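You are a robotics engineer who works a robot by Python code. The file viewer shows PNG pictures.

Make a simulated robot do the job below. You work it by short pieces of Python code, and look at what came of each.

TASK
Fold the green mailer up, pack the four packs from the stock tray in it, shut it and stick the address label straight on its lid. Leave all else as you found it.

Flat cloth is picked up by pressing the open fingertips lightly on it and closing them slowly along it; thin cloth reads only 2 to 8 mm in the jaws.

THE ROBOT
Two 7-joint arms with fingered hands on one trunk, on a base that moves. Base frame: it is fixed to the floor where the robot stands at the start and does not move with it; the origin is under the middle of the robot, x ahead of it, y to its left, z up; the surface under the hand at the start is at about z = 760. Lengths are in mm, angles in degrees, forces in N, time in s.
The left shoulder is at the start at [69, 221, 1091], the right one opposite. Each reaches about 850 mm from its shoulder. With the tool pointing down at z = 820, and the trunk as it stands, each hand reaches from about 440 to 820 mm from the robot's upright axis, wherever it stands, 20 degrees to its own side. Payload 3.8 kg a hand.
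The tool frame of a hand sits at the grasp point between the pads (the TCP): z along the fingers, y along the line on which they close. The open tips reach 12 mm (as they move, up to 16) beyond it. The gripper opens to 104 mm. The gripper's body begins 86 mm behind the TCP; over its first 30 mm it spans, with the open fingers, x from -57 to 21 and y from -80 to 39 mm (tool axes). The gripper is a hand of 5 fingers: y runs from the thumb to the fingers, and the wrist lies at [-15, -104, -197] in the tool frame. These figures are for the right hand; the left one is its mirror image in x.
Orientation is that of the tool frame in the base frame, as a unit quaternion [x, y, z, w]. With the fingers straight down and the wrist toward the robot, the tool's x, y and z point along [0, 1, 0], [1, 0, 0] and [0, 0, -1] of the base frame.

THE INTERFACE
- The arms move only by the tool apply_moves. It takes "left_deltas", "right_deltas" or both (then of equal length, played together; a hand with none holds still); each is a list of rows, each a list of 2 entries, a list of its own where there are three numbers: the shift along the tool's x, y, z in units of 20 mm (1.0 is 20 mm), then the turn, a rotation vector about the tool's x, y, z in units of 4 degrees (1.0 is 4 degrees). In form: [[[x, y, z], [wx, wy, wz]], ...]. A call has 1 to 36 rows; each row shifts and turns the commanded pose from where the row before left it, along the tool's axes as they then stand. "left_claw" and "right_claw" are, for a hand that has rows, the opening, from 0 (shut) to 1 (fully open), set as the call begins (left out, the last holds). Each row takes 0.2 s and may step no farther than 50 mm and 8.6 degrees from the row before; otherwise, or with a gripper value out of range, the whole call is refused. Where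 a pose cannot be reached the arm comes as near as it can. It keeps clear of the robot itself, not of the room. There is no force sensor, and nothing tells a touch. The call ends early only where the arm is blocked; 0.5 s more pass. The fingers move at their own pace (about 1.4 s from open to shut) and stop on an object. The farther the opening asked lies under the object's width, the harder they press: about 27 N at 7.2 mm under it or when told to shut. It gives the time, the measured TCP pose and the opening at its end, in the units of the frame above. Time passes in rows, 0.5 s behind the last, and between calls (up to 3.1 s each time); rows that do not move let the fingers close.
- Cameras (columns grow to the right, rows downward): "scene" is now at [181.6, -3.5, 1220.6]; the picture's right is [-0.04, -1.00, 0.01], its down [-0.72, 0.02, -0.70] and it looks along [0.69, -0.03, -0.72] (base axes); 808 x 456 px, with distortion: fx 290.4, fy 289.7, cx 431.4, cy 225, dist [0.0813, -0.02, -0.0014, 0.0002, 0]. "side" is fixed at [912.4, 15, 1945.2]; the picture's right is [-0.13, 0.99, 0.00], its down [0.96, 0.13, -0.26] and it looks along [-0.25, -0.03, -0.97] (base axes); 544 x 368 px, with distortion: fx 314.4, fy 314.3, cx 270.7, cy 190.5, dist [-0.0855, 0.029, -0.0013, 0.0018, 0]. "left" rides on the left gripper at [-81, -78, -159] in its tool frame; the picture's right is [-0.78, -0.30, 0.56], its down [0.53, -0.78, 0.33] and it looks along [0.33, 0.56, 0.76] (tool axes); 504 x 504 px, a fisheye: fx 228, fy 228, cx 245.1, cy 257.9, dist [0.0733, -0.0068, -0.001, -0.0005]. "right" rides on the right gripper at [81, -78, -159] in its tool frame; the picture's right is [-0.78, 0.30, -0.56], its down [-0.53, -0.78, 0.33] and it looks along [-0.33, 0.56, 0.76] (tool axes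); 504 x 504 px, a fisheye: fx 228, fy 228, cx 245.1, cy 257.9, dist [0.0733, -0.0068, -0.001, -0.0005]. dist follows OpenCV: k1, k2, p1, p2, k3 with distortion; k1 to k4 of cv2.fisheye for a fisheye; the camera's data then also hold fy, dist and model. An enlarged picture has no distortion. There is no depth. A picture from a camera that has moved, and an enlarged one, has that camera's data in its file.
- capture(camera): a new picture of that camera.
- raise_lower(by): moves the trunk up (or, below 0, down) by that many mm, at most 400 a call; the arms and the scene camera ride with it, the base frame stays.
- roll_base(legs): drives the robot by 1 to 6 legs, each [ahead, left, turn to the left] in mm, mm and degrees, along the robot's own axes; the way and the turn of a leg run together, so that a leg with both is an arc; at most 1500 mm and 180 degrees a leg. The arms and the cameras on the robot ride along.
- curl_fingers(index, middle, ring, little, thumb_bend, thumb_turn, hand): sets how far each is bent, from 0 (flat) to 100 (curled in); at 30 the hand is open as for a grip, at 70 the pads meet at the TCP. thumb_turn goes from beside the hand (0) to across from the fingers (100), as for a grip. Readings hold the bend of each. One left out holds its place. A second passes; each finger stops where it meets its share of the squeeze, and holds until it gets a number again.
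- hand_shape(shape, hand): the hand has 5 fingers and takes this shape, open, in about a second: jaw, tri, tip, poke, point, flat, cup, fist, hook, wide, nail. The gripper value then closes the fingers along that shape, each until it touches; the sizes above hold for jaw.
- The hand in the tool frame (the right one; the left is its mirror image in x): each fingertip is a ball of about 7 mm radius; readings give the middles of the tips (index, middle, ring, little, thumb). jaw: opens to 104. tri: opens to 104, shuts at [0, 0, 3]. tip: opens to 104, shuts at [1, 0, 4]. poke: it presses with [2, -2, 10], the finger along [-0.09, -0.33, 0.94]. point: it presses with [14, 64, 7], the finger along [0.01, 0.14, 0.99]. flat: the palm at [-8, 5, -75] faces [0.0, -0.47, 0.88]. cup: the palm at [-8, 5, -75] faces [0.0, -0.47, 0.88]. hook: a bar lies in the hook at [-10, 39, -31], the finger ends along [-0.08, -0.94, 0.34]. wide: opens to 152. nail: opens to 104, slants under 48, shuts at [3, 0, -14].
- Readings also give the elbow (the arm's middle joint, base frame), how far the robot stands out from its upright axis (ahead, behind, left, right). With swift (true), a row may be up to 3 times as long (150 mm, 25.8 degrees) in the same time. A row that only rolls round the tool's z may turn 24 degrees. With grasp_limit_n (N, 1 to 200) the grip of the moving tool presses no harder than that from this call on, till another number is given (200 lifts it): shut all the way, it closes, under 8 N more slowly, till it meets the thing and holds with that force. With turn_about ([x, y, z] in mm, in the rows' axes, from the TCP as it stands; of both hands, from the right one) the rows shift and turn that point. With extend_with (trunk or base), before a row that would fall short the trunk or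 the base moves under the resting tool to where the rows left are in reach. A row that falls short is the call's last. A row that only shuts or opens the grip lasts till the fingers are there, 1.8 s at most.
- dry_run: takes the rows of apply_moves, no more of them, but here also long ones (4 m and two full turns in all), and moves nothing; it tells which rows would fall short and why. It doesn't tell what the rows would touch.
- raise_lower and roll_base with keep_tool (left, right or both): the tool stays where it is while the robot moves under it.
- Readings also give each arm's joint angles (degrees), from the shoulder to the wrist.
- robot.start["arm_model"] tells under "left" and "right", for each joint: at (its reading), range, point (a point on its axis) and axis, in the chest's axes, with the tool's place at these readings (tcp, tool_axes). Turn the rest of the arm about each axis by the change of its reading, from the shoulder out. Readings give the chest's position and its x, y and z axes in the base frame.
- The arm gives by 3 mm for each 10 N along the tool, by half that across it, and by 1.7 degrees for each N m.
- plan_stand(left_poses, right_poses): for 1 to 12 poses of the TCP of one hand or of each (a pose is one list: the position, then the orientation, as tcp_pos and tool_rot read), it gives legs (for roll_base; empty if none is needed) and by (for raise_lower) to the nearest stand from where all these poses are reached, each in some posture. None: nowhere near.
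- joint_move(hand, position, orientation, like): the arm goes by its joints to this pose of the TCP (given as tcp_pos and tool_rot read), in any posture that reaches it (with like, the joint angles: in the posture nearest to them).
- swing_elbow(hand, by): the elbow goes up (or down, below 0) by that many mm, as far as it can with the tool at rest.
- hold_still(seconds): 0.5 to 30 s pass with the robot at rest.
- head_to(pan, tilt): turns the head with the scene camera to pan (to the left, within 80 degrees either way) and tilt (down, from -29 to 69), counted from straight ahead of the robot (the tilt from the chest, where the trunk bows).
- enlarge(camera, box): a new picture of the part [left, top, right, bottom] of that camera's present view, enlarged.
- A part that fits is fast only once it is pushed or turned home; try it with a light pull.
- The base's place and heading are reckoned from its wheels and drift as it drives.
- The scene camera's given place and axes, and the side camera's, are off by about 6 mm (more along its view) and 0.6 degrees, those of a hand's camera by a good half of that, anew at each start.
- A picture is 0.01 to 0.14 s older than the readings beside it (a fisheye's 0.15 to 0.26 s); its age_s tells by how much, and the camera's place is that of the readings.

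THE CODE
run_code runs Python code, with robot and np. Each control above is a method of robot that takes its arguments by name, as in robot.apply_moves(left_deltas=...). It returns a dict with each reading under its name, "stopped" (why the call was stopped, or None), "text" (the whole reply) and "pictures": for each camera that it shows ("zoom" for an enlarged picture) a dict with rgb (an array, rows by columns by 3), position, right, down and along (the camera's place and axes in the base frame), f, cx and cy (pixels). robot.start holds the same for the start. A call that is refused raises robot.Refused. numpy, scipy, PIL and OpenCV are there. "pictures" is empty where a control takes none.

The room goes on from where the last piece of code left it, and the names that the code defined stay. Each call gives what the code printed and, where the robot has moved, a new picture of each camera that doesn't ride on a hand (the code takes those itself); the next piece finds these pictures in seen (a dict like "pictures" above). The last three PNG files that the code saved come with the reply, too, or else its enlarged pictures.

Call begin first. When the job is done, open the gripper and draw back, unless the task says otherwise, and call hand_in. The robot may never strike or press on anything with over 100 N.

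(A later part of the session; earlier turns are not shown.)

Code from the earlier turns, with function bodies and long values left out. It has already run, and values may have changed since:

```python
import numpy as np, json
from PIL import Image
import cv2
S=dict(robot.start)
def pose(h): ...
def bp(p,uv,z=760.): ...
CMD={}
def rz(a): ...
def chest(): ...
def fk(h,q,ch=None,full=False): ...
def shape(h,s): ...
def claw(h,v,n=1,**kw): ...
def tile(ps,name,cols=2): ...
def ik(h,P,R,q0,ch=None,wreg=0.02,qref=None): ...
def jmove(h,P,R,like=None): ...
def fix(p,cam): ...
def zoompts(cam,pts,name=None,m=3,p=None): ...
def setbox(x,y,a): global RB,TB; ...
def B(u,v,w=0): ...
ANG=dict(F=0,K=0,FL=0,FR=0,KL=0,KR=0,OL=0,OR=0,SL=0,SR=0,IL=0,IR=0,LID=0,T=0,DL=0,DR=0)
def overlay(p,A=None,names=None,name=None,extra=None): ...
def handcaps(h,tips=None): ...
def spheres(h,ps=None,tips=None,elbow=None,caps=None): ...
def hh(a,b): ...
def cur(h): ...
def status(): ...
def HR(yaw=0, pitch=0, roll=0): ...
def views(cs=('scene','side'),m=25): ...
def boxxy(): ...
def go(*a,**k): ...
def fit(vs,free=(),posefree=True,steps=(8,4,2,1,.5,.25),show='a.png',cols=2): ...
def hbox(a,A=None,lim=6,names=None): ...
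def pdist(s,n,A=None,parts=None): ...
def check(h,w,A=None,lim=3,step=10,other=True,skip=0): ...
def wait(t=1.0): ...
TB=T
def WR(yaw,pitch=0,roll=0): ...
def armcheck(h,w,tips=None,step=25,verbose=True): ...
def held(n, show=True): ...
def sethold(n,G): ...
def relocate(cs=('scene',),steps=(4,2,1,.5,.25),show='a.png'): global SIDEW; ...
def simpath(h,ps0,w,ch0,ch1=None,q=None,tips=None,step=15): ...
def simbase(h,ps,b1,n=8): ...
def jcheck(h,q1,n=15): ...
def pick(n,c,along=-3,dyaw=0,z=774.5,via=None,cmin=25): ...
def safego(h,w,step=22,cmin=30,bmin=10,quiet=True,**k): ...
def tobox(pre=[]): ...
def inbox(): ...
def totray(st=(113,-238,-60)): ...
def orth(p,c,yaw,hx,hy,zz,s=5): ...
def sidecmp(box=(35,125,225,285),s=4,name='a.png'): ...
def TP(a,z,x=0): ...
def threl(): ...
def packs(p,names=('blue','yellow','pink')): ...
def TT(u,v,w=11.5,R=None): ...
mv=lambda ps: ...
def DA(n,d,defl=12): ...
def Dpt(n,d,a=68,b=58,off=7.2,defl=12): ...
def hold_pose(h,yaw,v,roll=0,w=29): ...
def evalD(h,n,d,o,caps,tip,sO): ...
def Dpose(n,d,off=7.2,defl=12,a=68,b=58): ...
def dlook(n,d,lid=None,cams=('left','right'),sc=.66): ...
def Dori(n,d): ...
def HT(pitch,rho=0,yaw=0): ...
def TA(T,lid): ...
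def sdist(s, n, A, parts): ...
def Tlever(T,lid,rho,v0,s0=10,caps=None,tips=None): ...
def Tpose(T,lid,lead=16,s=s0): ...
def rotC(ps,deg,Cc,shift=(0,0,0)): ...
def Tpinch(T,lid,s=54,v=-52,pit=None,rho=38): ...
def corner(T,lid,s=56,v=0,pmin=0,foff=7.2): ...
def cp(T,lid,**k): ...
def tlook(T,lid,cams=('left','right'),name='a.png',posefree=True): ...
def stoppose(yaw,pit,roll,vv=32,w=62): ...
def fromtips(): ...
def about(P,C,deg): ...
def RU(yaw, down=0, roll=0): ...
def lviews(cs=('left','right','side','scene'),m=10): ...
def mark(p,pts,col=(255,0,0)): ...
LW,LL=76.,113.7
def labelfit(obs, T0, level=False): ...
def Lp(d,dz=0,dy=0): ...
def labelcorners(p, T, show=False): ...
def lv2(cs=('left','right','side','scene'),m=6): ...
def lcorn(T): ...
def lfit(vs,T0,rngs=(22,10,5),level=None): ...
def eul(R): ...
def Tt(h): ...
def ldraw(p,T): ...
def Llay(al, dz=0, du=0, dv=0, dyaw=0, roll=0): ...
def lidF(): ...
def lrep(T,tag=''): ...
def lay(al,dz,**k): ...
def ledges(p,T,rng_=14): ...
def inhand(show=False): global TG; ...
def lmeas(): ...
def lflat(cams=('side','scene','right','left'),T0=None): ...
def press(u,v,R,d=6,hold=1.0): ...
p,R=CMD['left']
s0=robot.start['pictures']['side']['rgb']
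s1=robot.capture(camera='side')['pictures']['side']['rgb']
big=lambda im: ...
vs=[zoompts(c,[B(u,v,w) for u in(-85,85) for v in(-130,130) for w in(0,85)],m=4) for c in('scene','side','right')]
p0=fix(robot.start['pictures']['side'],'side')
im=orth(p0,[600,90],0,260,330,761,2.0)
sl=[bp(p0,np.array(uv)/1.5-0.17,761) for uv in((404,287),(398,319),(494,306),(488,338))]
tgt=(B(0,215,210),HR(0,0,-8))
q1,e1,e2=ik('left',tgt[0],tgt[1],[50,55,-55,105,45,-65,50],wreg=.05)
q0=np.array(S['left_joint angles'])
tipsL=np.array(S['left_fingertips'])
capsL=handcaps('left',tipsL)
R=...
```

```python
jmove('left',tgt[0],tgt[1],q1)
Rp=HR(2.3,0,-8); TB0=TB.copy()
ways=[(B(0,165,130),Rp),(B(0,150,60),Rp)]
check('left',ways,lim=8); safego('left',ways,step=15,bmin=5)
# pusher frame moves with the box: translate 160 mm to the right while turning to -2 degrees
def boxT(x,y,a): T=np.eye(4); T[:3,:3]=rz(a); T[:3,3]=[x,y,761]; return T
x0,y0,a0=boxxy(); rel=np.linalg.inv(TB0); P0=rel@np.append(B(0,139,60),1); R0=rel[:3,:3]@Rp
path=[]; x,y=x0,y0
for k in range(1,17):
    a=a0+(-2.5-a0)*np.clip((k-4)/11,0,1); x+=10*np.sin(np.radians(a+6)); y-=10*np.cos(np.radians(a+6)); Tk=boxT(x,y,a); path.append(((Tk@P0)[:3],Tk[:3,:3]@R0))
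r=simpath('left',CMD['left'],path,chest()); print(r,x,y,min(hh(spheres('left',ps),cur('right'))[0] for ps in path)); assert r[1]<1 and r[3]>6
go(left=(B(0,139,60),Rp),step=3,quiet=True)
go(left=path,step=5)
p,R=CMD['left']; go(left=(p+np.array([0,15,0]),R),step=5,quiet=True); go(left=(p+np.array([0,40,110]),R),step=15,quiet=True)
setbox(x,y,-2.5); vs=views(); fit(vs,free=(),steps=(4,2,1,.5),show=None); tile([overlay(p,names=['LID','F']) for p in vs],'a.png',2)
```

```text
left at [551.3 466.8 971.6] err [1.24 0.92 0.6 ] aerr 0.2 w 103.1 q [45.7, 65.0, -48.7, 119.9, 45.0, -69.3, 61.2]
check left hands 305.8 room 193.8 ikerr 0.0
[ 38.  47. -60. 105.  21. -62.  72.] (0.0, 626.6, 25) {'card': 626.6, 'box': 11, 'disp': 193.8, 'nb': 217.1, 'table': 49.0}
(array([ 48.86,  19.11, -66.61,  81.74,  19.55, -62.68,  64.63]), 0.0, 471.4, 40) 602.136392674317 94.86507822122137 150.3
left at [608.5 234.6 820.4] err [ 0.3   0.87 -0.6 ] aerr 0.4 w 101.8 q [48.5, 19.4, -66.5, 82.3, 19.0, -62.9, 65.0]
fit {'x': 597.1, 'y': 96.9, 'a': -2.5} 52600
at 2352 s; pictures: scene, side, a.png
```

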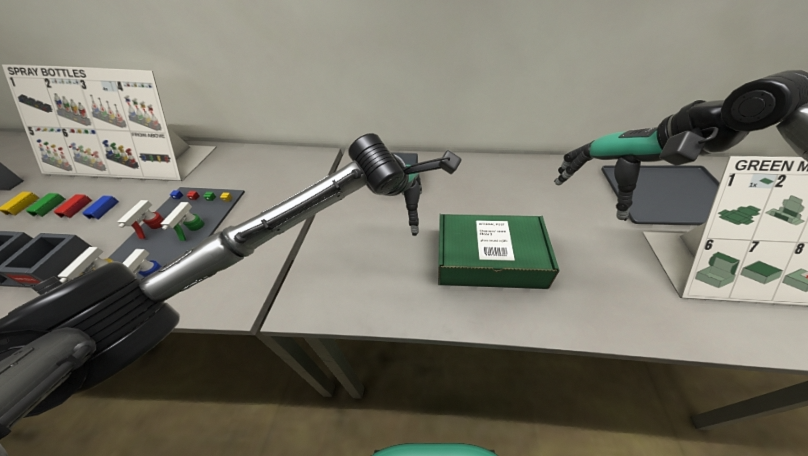

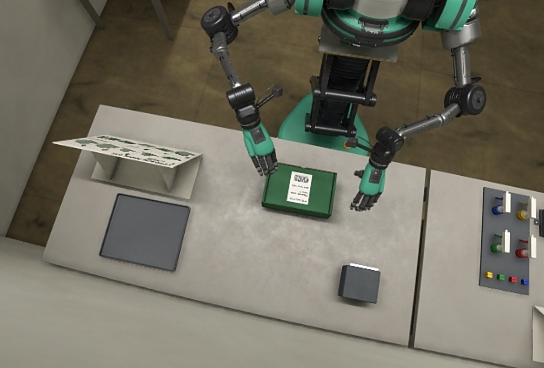

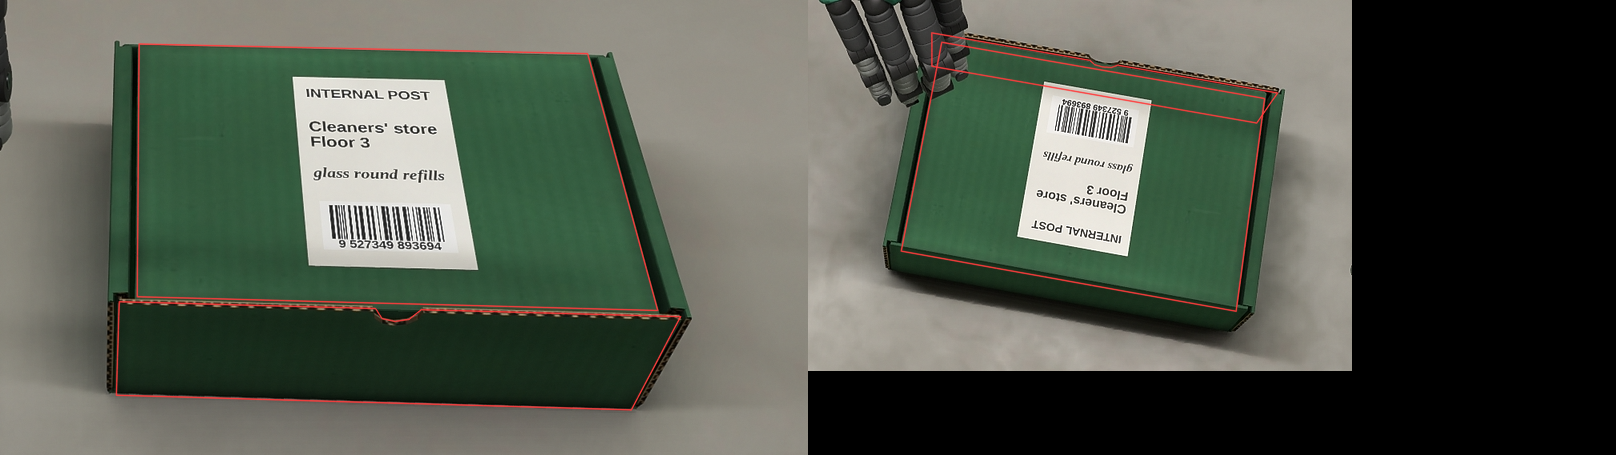

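```python
safego('left',(np.array([540,440,1030.]),WR(-25)))
claw('right',0.15,3); wait(1.5); tipsR=np.array(S['right_fingertips']); capsR=handcaps('right',tipsR)
Rp=HR(0,25,0)
for u in np.arange(-130,-80,.5):
    s=spheres('right',(B(u,9,42),Rp),caps=capsR)
    if pdist(s,'F')<=0: print(u,hbox(s,lim=12)); break
ways=[(B(u-25,-20,150),HR(8,15)),(B(u-15,9,42),Rp)]; push=(B(u+56,9,42),Rp)
check('right',ways,lim=6); r=simpath('right',CMD['right'],ways+[push],chest()); print(r); armcheck('right',ways); assert r[1]<1 and r[3]>6
x,y,a=boxxy(); back=[(B(u+35,9,45),Rp),(B(u+10,-10,150),HR(8,15))]
go(right=ways,step=15,quiet=True); go(right=push,step=4); go(right=back,step=10,quiet=True)
setbox(x+56*np.cos(np.radians(a)),y+56*np.sin(np.radians(a)),a)
claw('right',1.0,3); safego('right',(np.array([520,-70,1040.]),WR(25)))
wait(10)
vs=views(); fit(vs,free=(),steps=(4,2,1,.5),show=None)
X=np.eye(4); X[:3,3]=[-LL/2-3,0,.5]; T2,vs=lflat(cams=('side','scene','right'),T0=lidF()@X)
tile([zoompts(c,[B(u,v,w) for u in(-85,85) for v in(-130,130) for w in(0,85)],m=4) for c in('scene','side','left','right')],'c.png',2)
status()
```

```text
[ 54.  64. -46. 119.  65. -70.  23.] (0.0, 541.2, 25) {'card': 549.5, 'box': 108, 'disp': 172.6, 'nb': 212.4, 'table': 170.4}
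-106.5 F:ring1 -0, F:mid1 -0, F:ring2 0, LID:ring1 6, LID:mid1 6, LID:mid0 9, T:ring1 5, T:mid1 5, T:ring2 6
check right hands 239.8 room 264.8 ikerr 0.0
(array([  7.03,  30.56, -40.81, 106.58, -29.06, -50.62,  66.66]), 0.0, 267.5, 7)
armcheck {'card': 271.4, 'box': 15, 'disp': 362.2, 'nb': 520.3, 'table': 26.2} ik 0.0 [ -4.  34. -41. 117. -37. -54.  71.]
right at [548.  105.5 805.7] err [ 0.92 -2.56  2.7 ] aerr 0.4 w 14.2 q [8.5, 32.4, -42.4, 107.1, -27.9, -51.4, 67.7]
[ 26.  75. -15. 116.  78. -67.   5.] (0.0, 237.8, 12) {'card': 237.8, 'box': 88, 'disp': 337.1, 'nb': 606.0, 'table': 141.4}
fit {'x': 661.6, 'y': 94.4, 'a': -2.0} 51793
cams 216 0.19 far mid [53.2  0.   2.1] z L/R [2.2 2. ] near mid [-60.5  -0.3   1.7] yaw/up/roll [0.1 0.2 0.1]
hands (373.4, 'cam', 'cam') card (236.2, 'lit2') L  R
at 2384 s; pictures: scene, side, a.png, c.png
```

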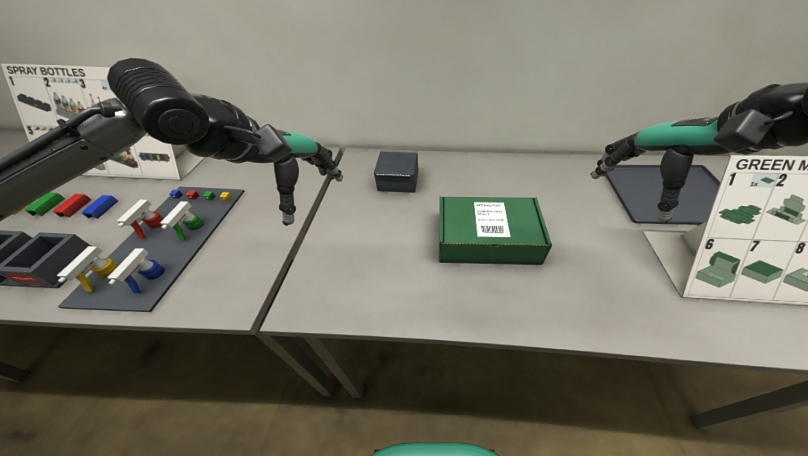

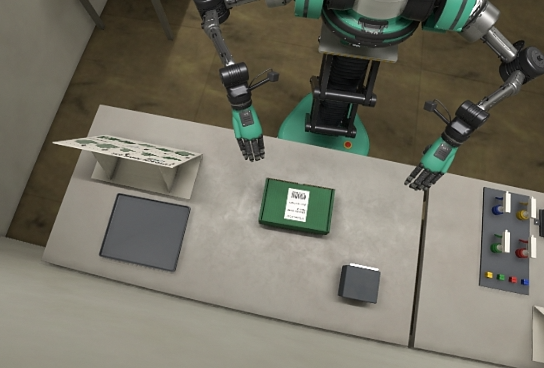

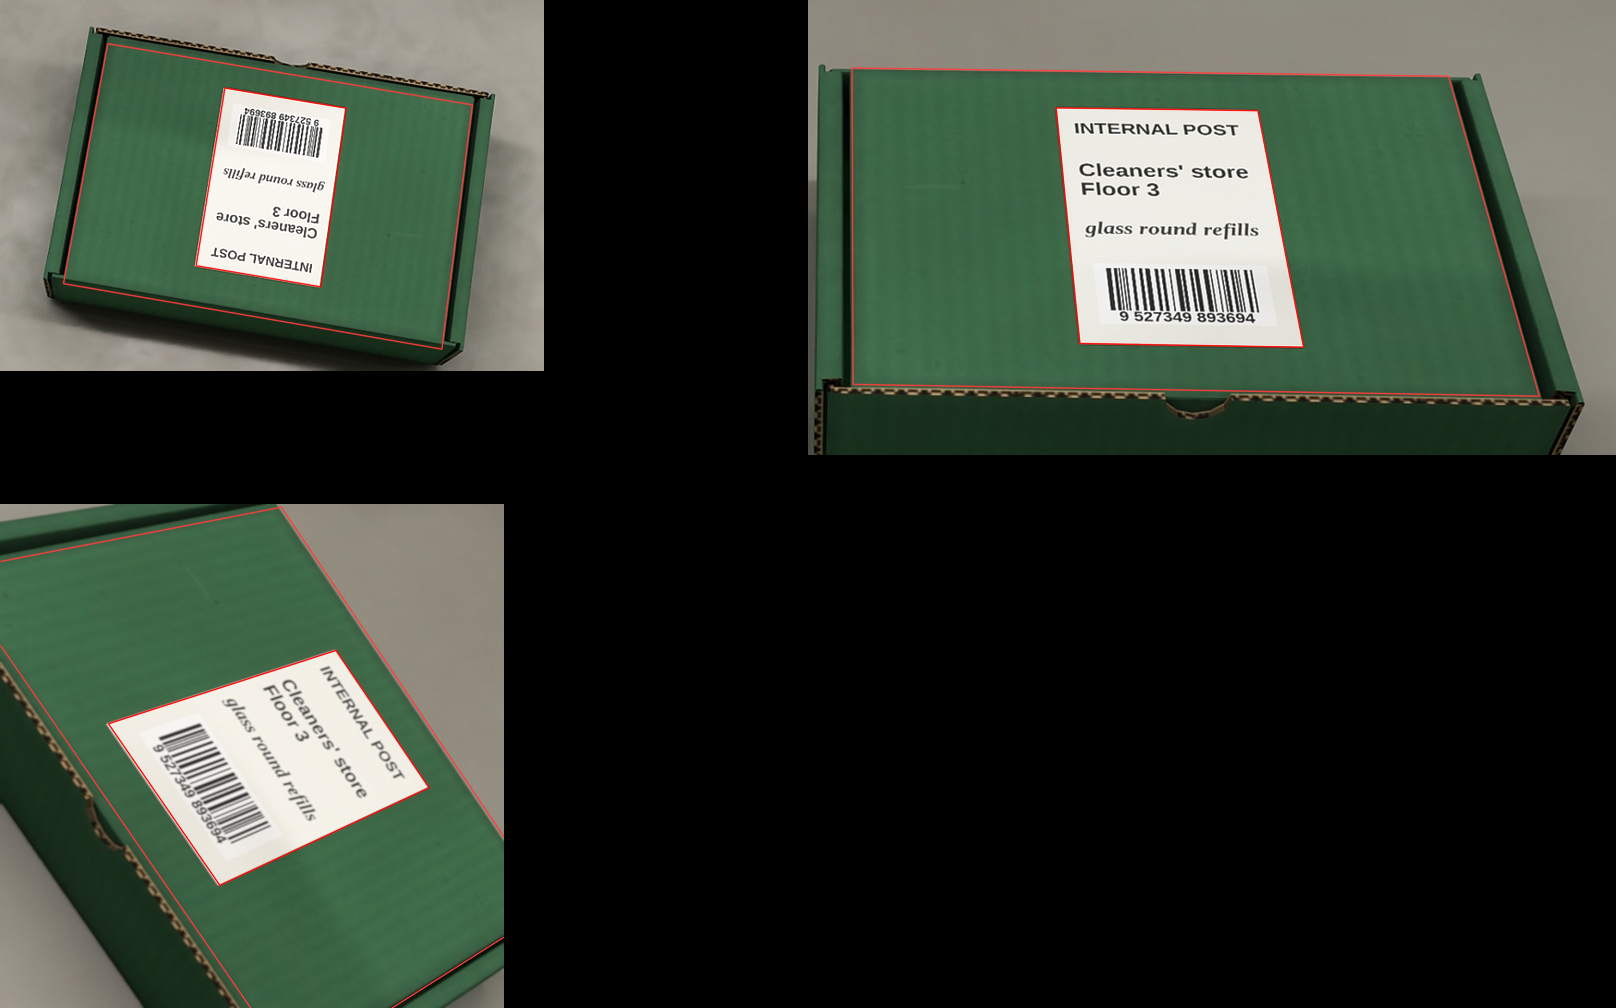

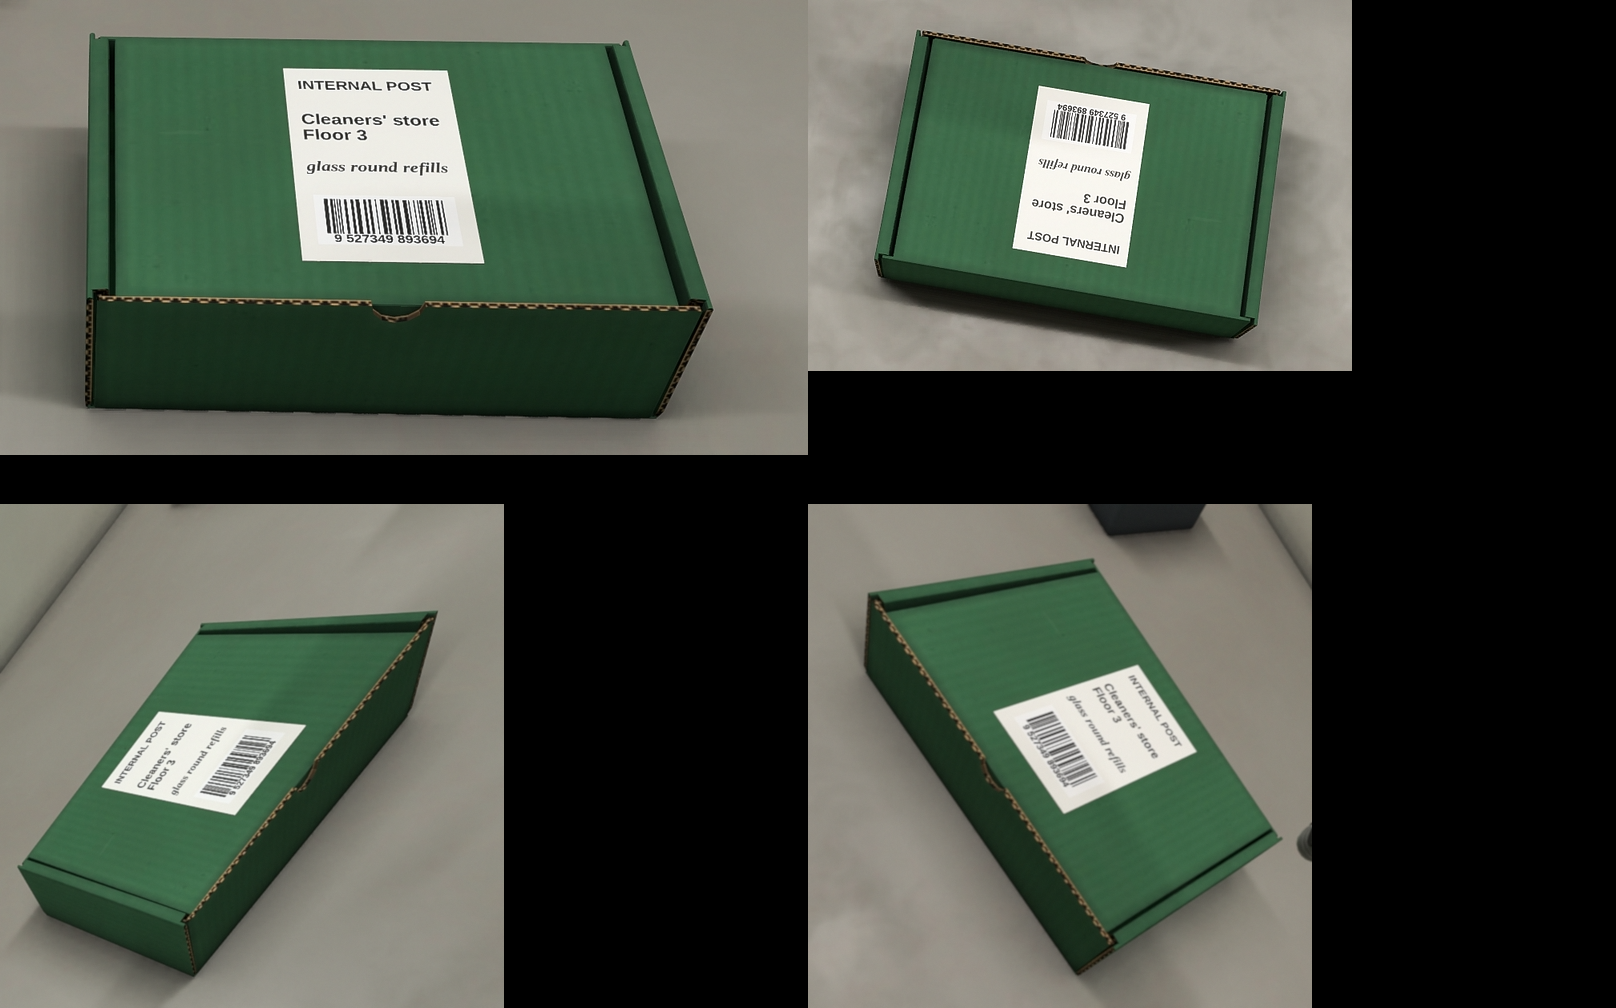

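Request:
hand_in()

```text
Handed in.
```

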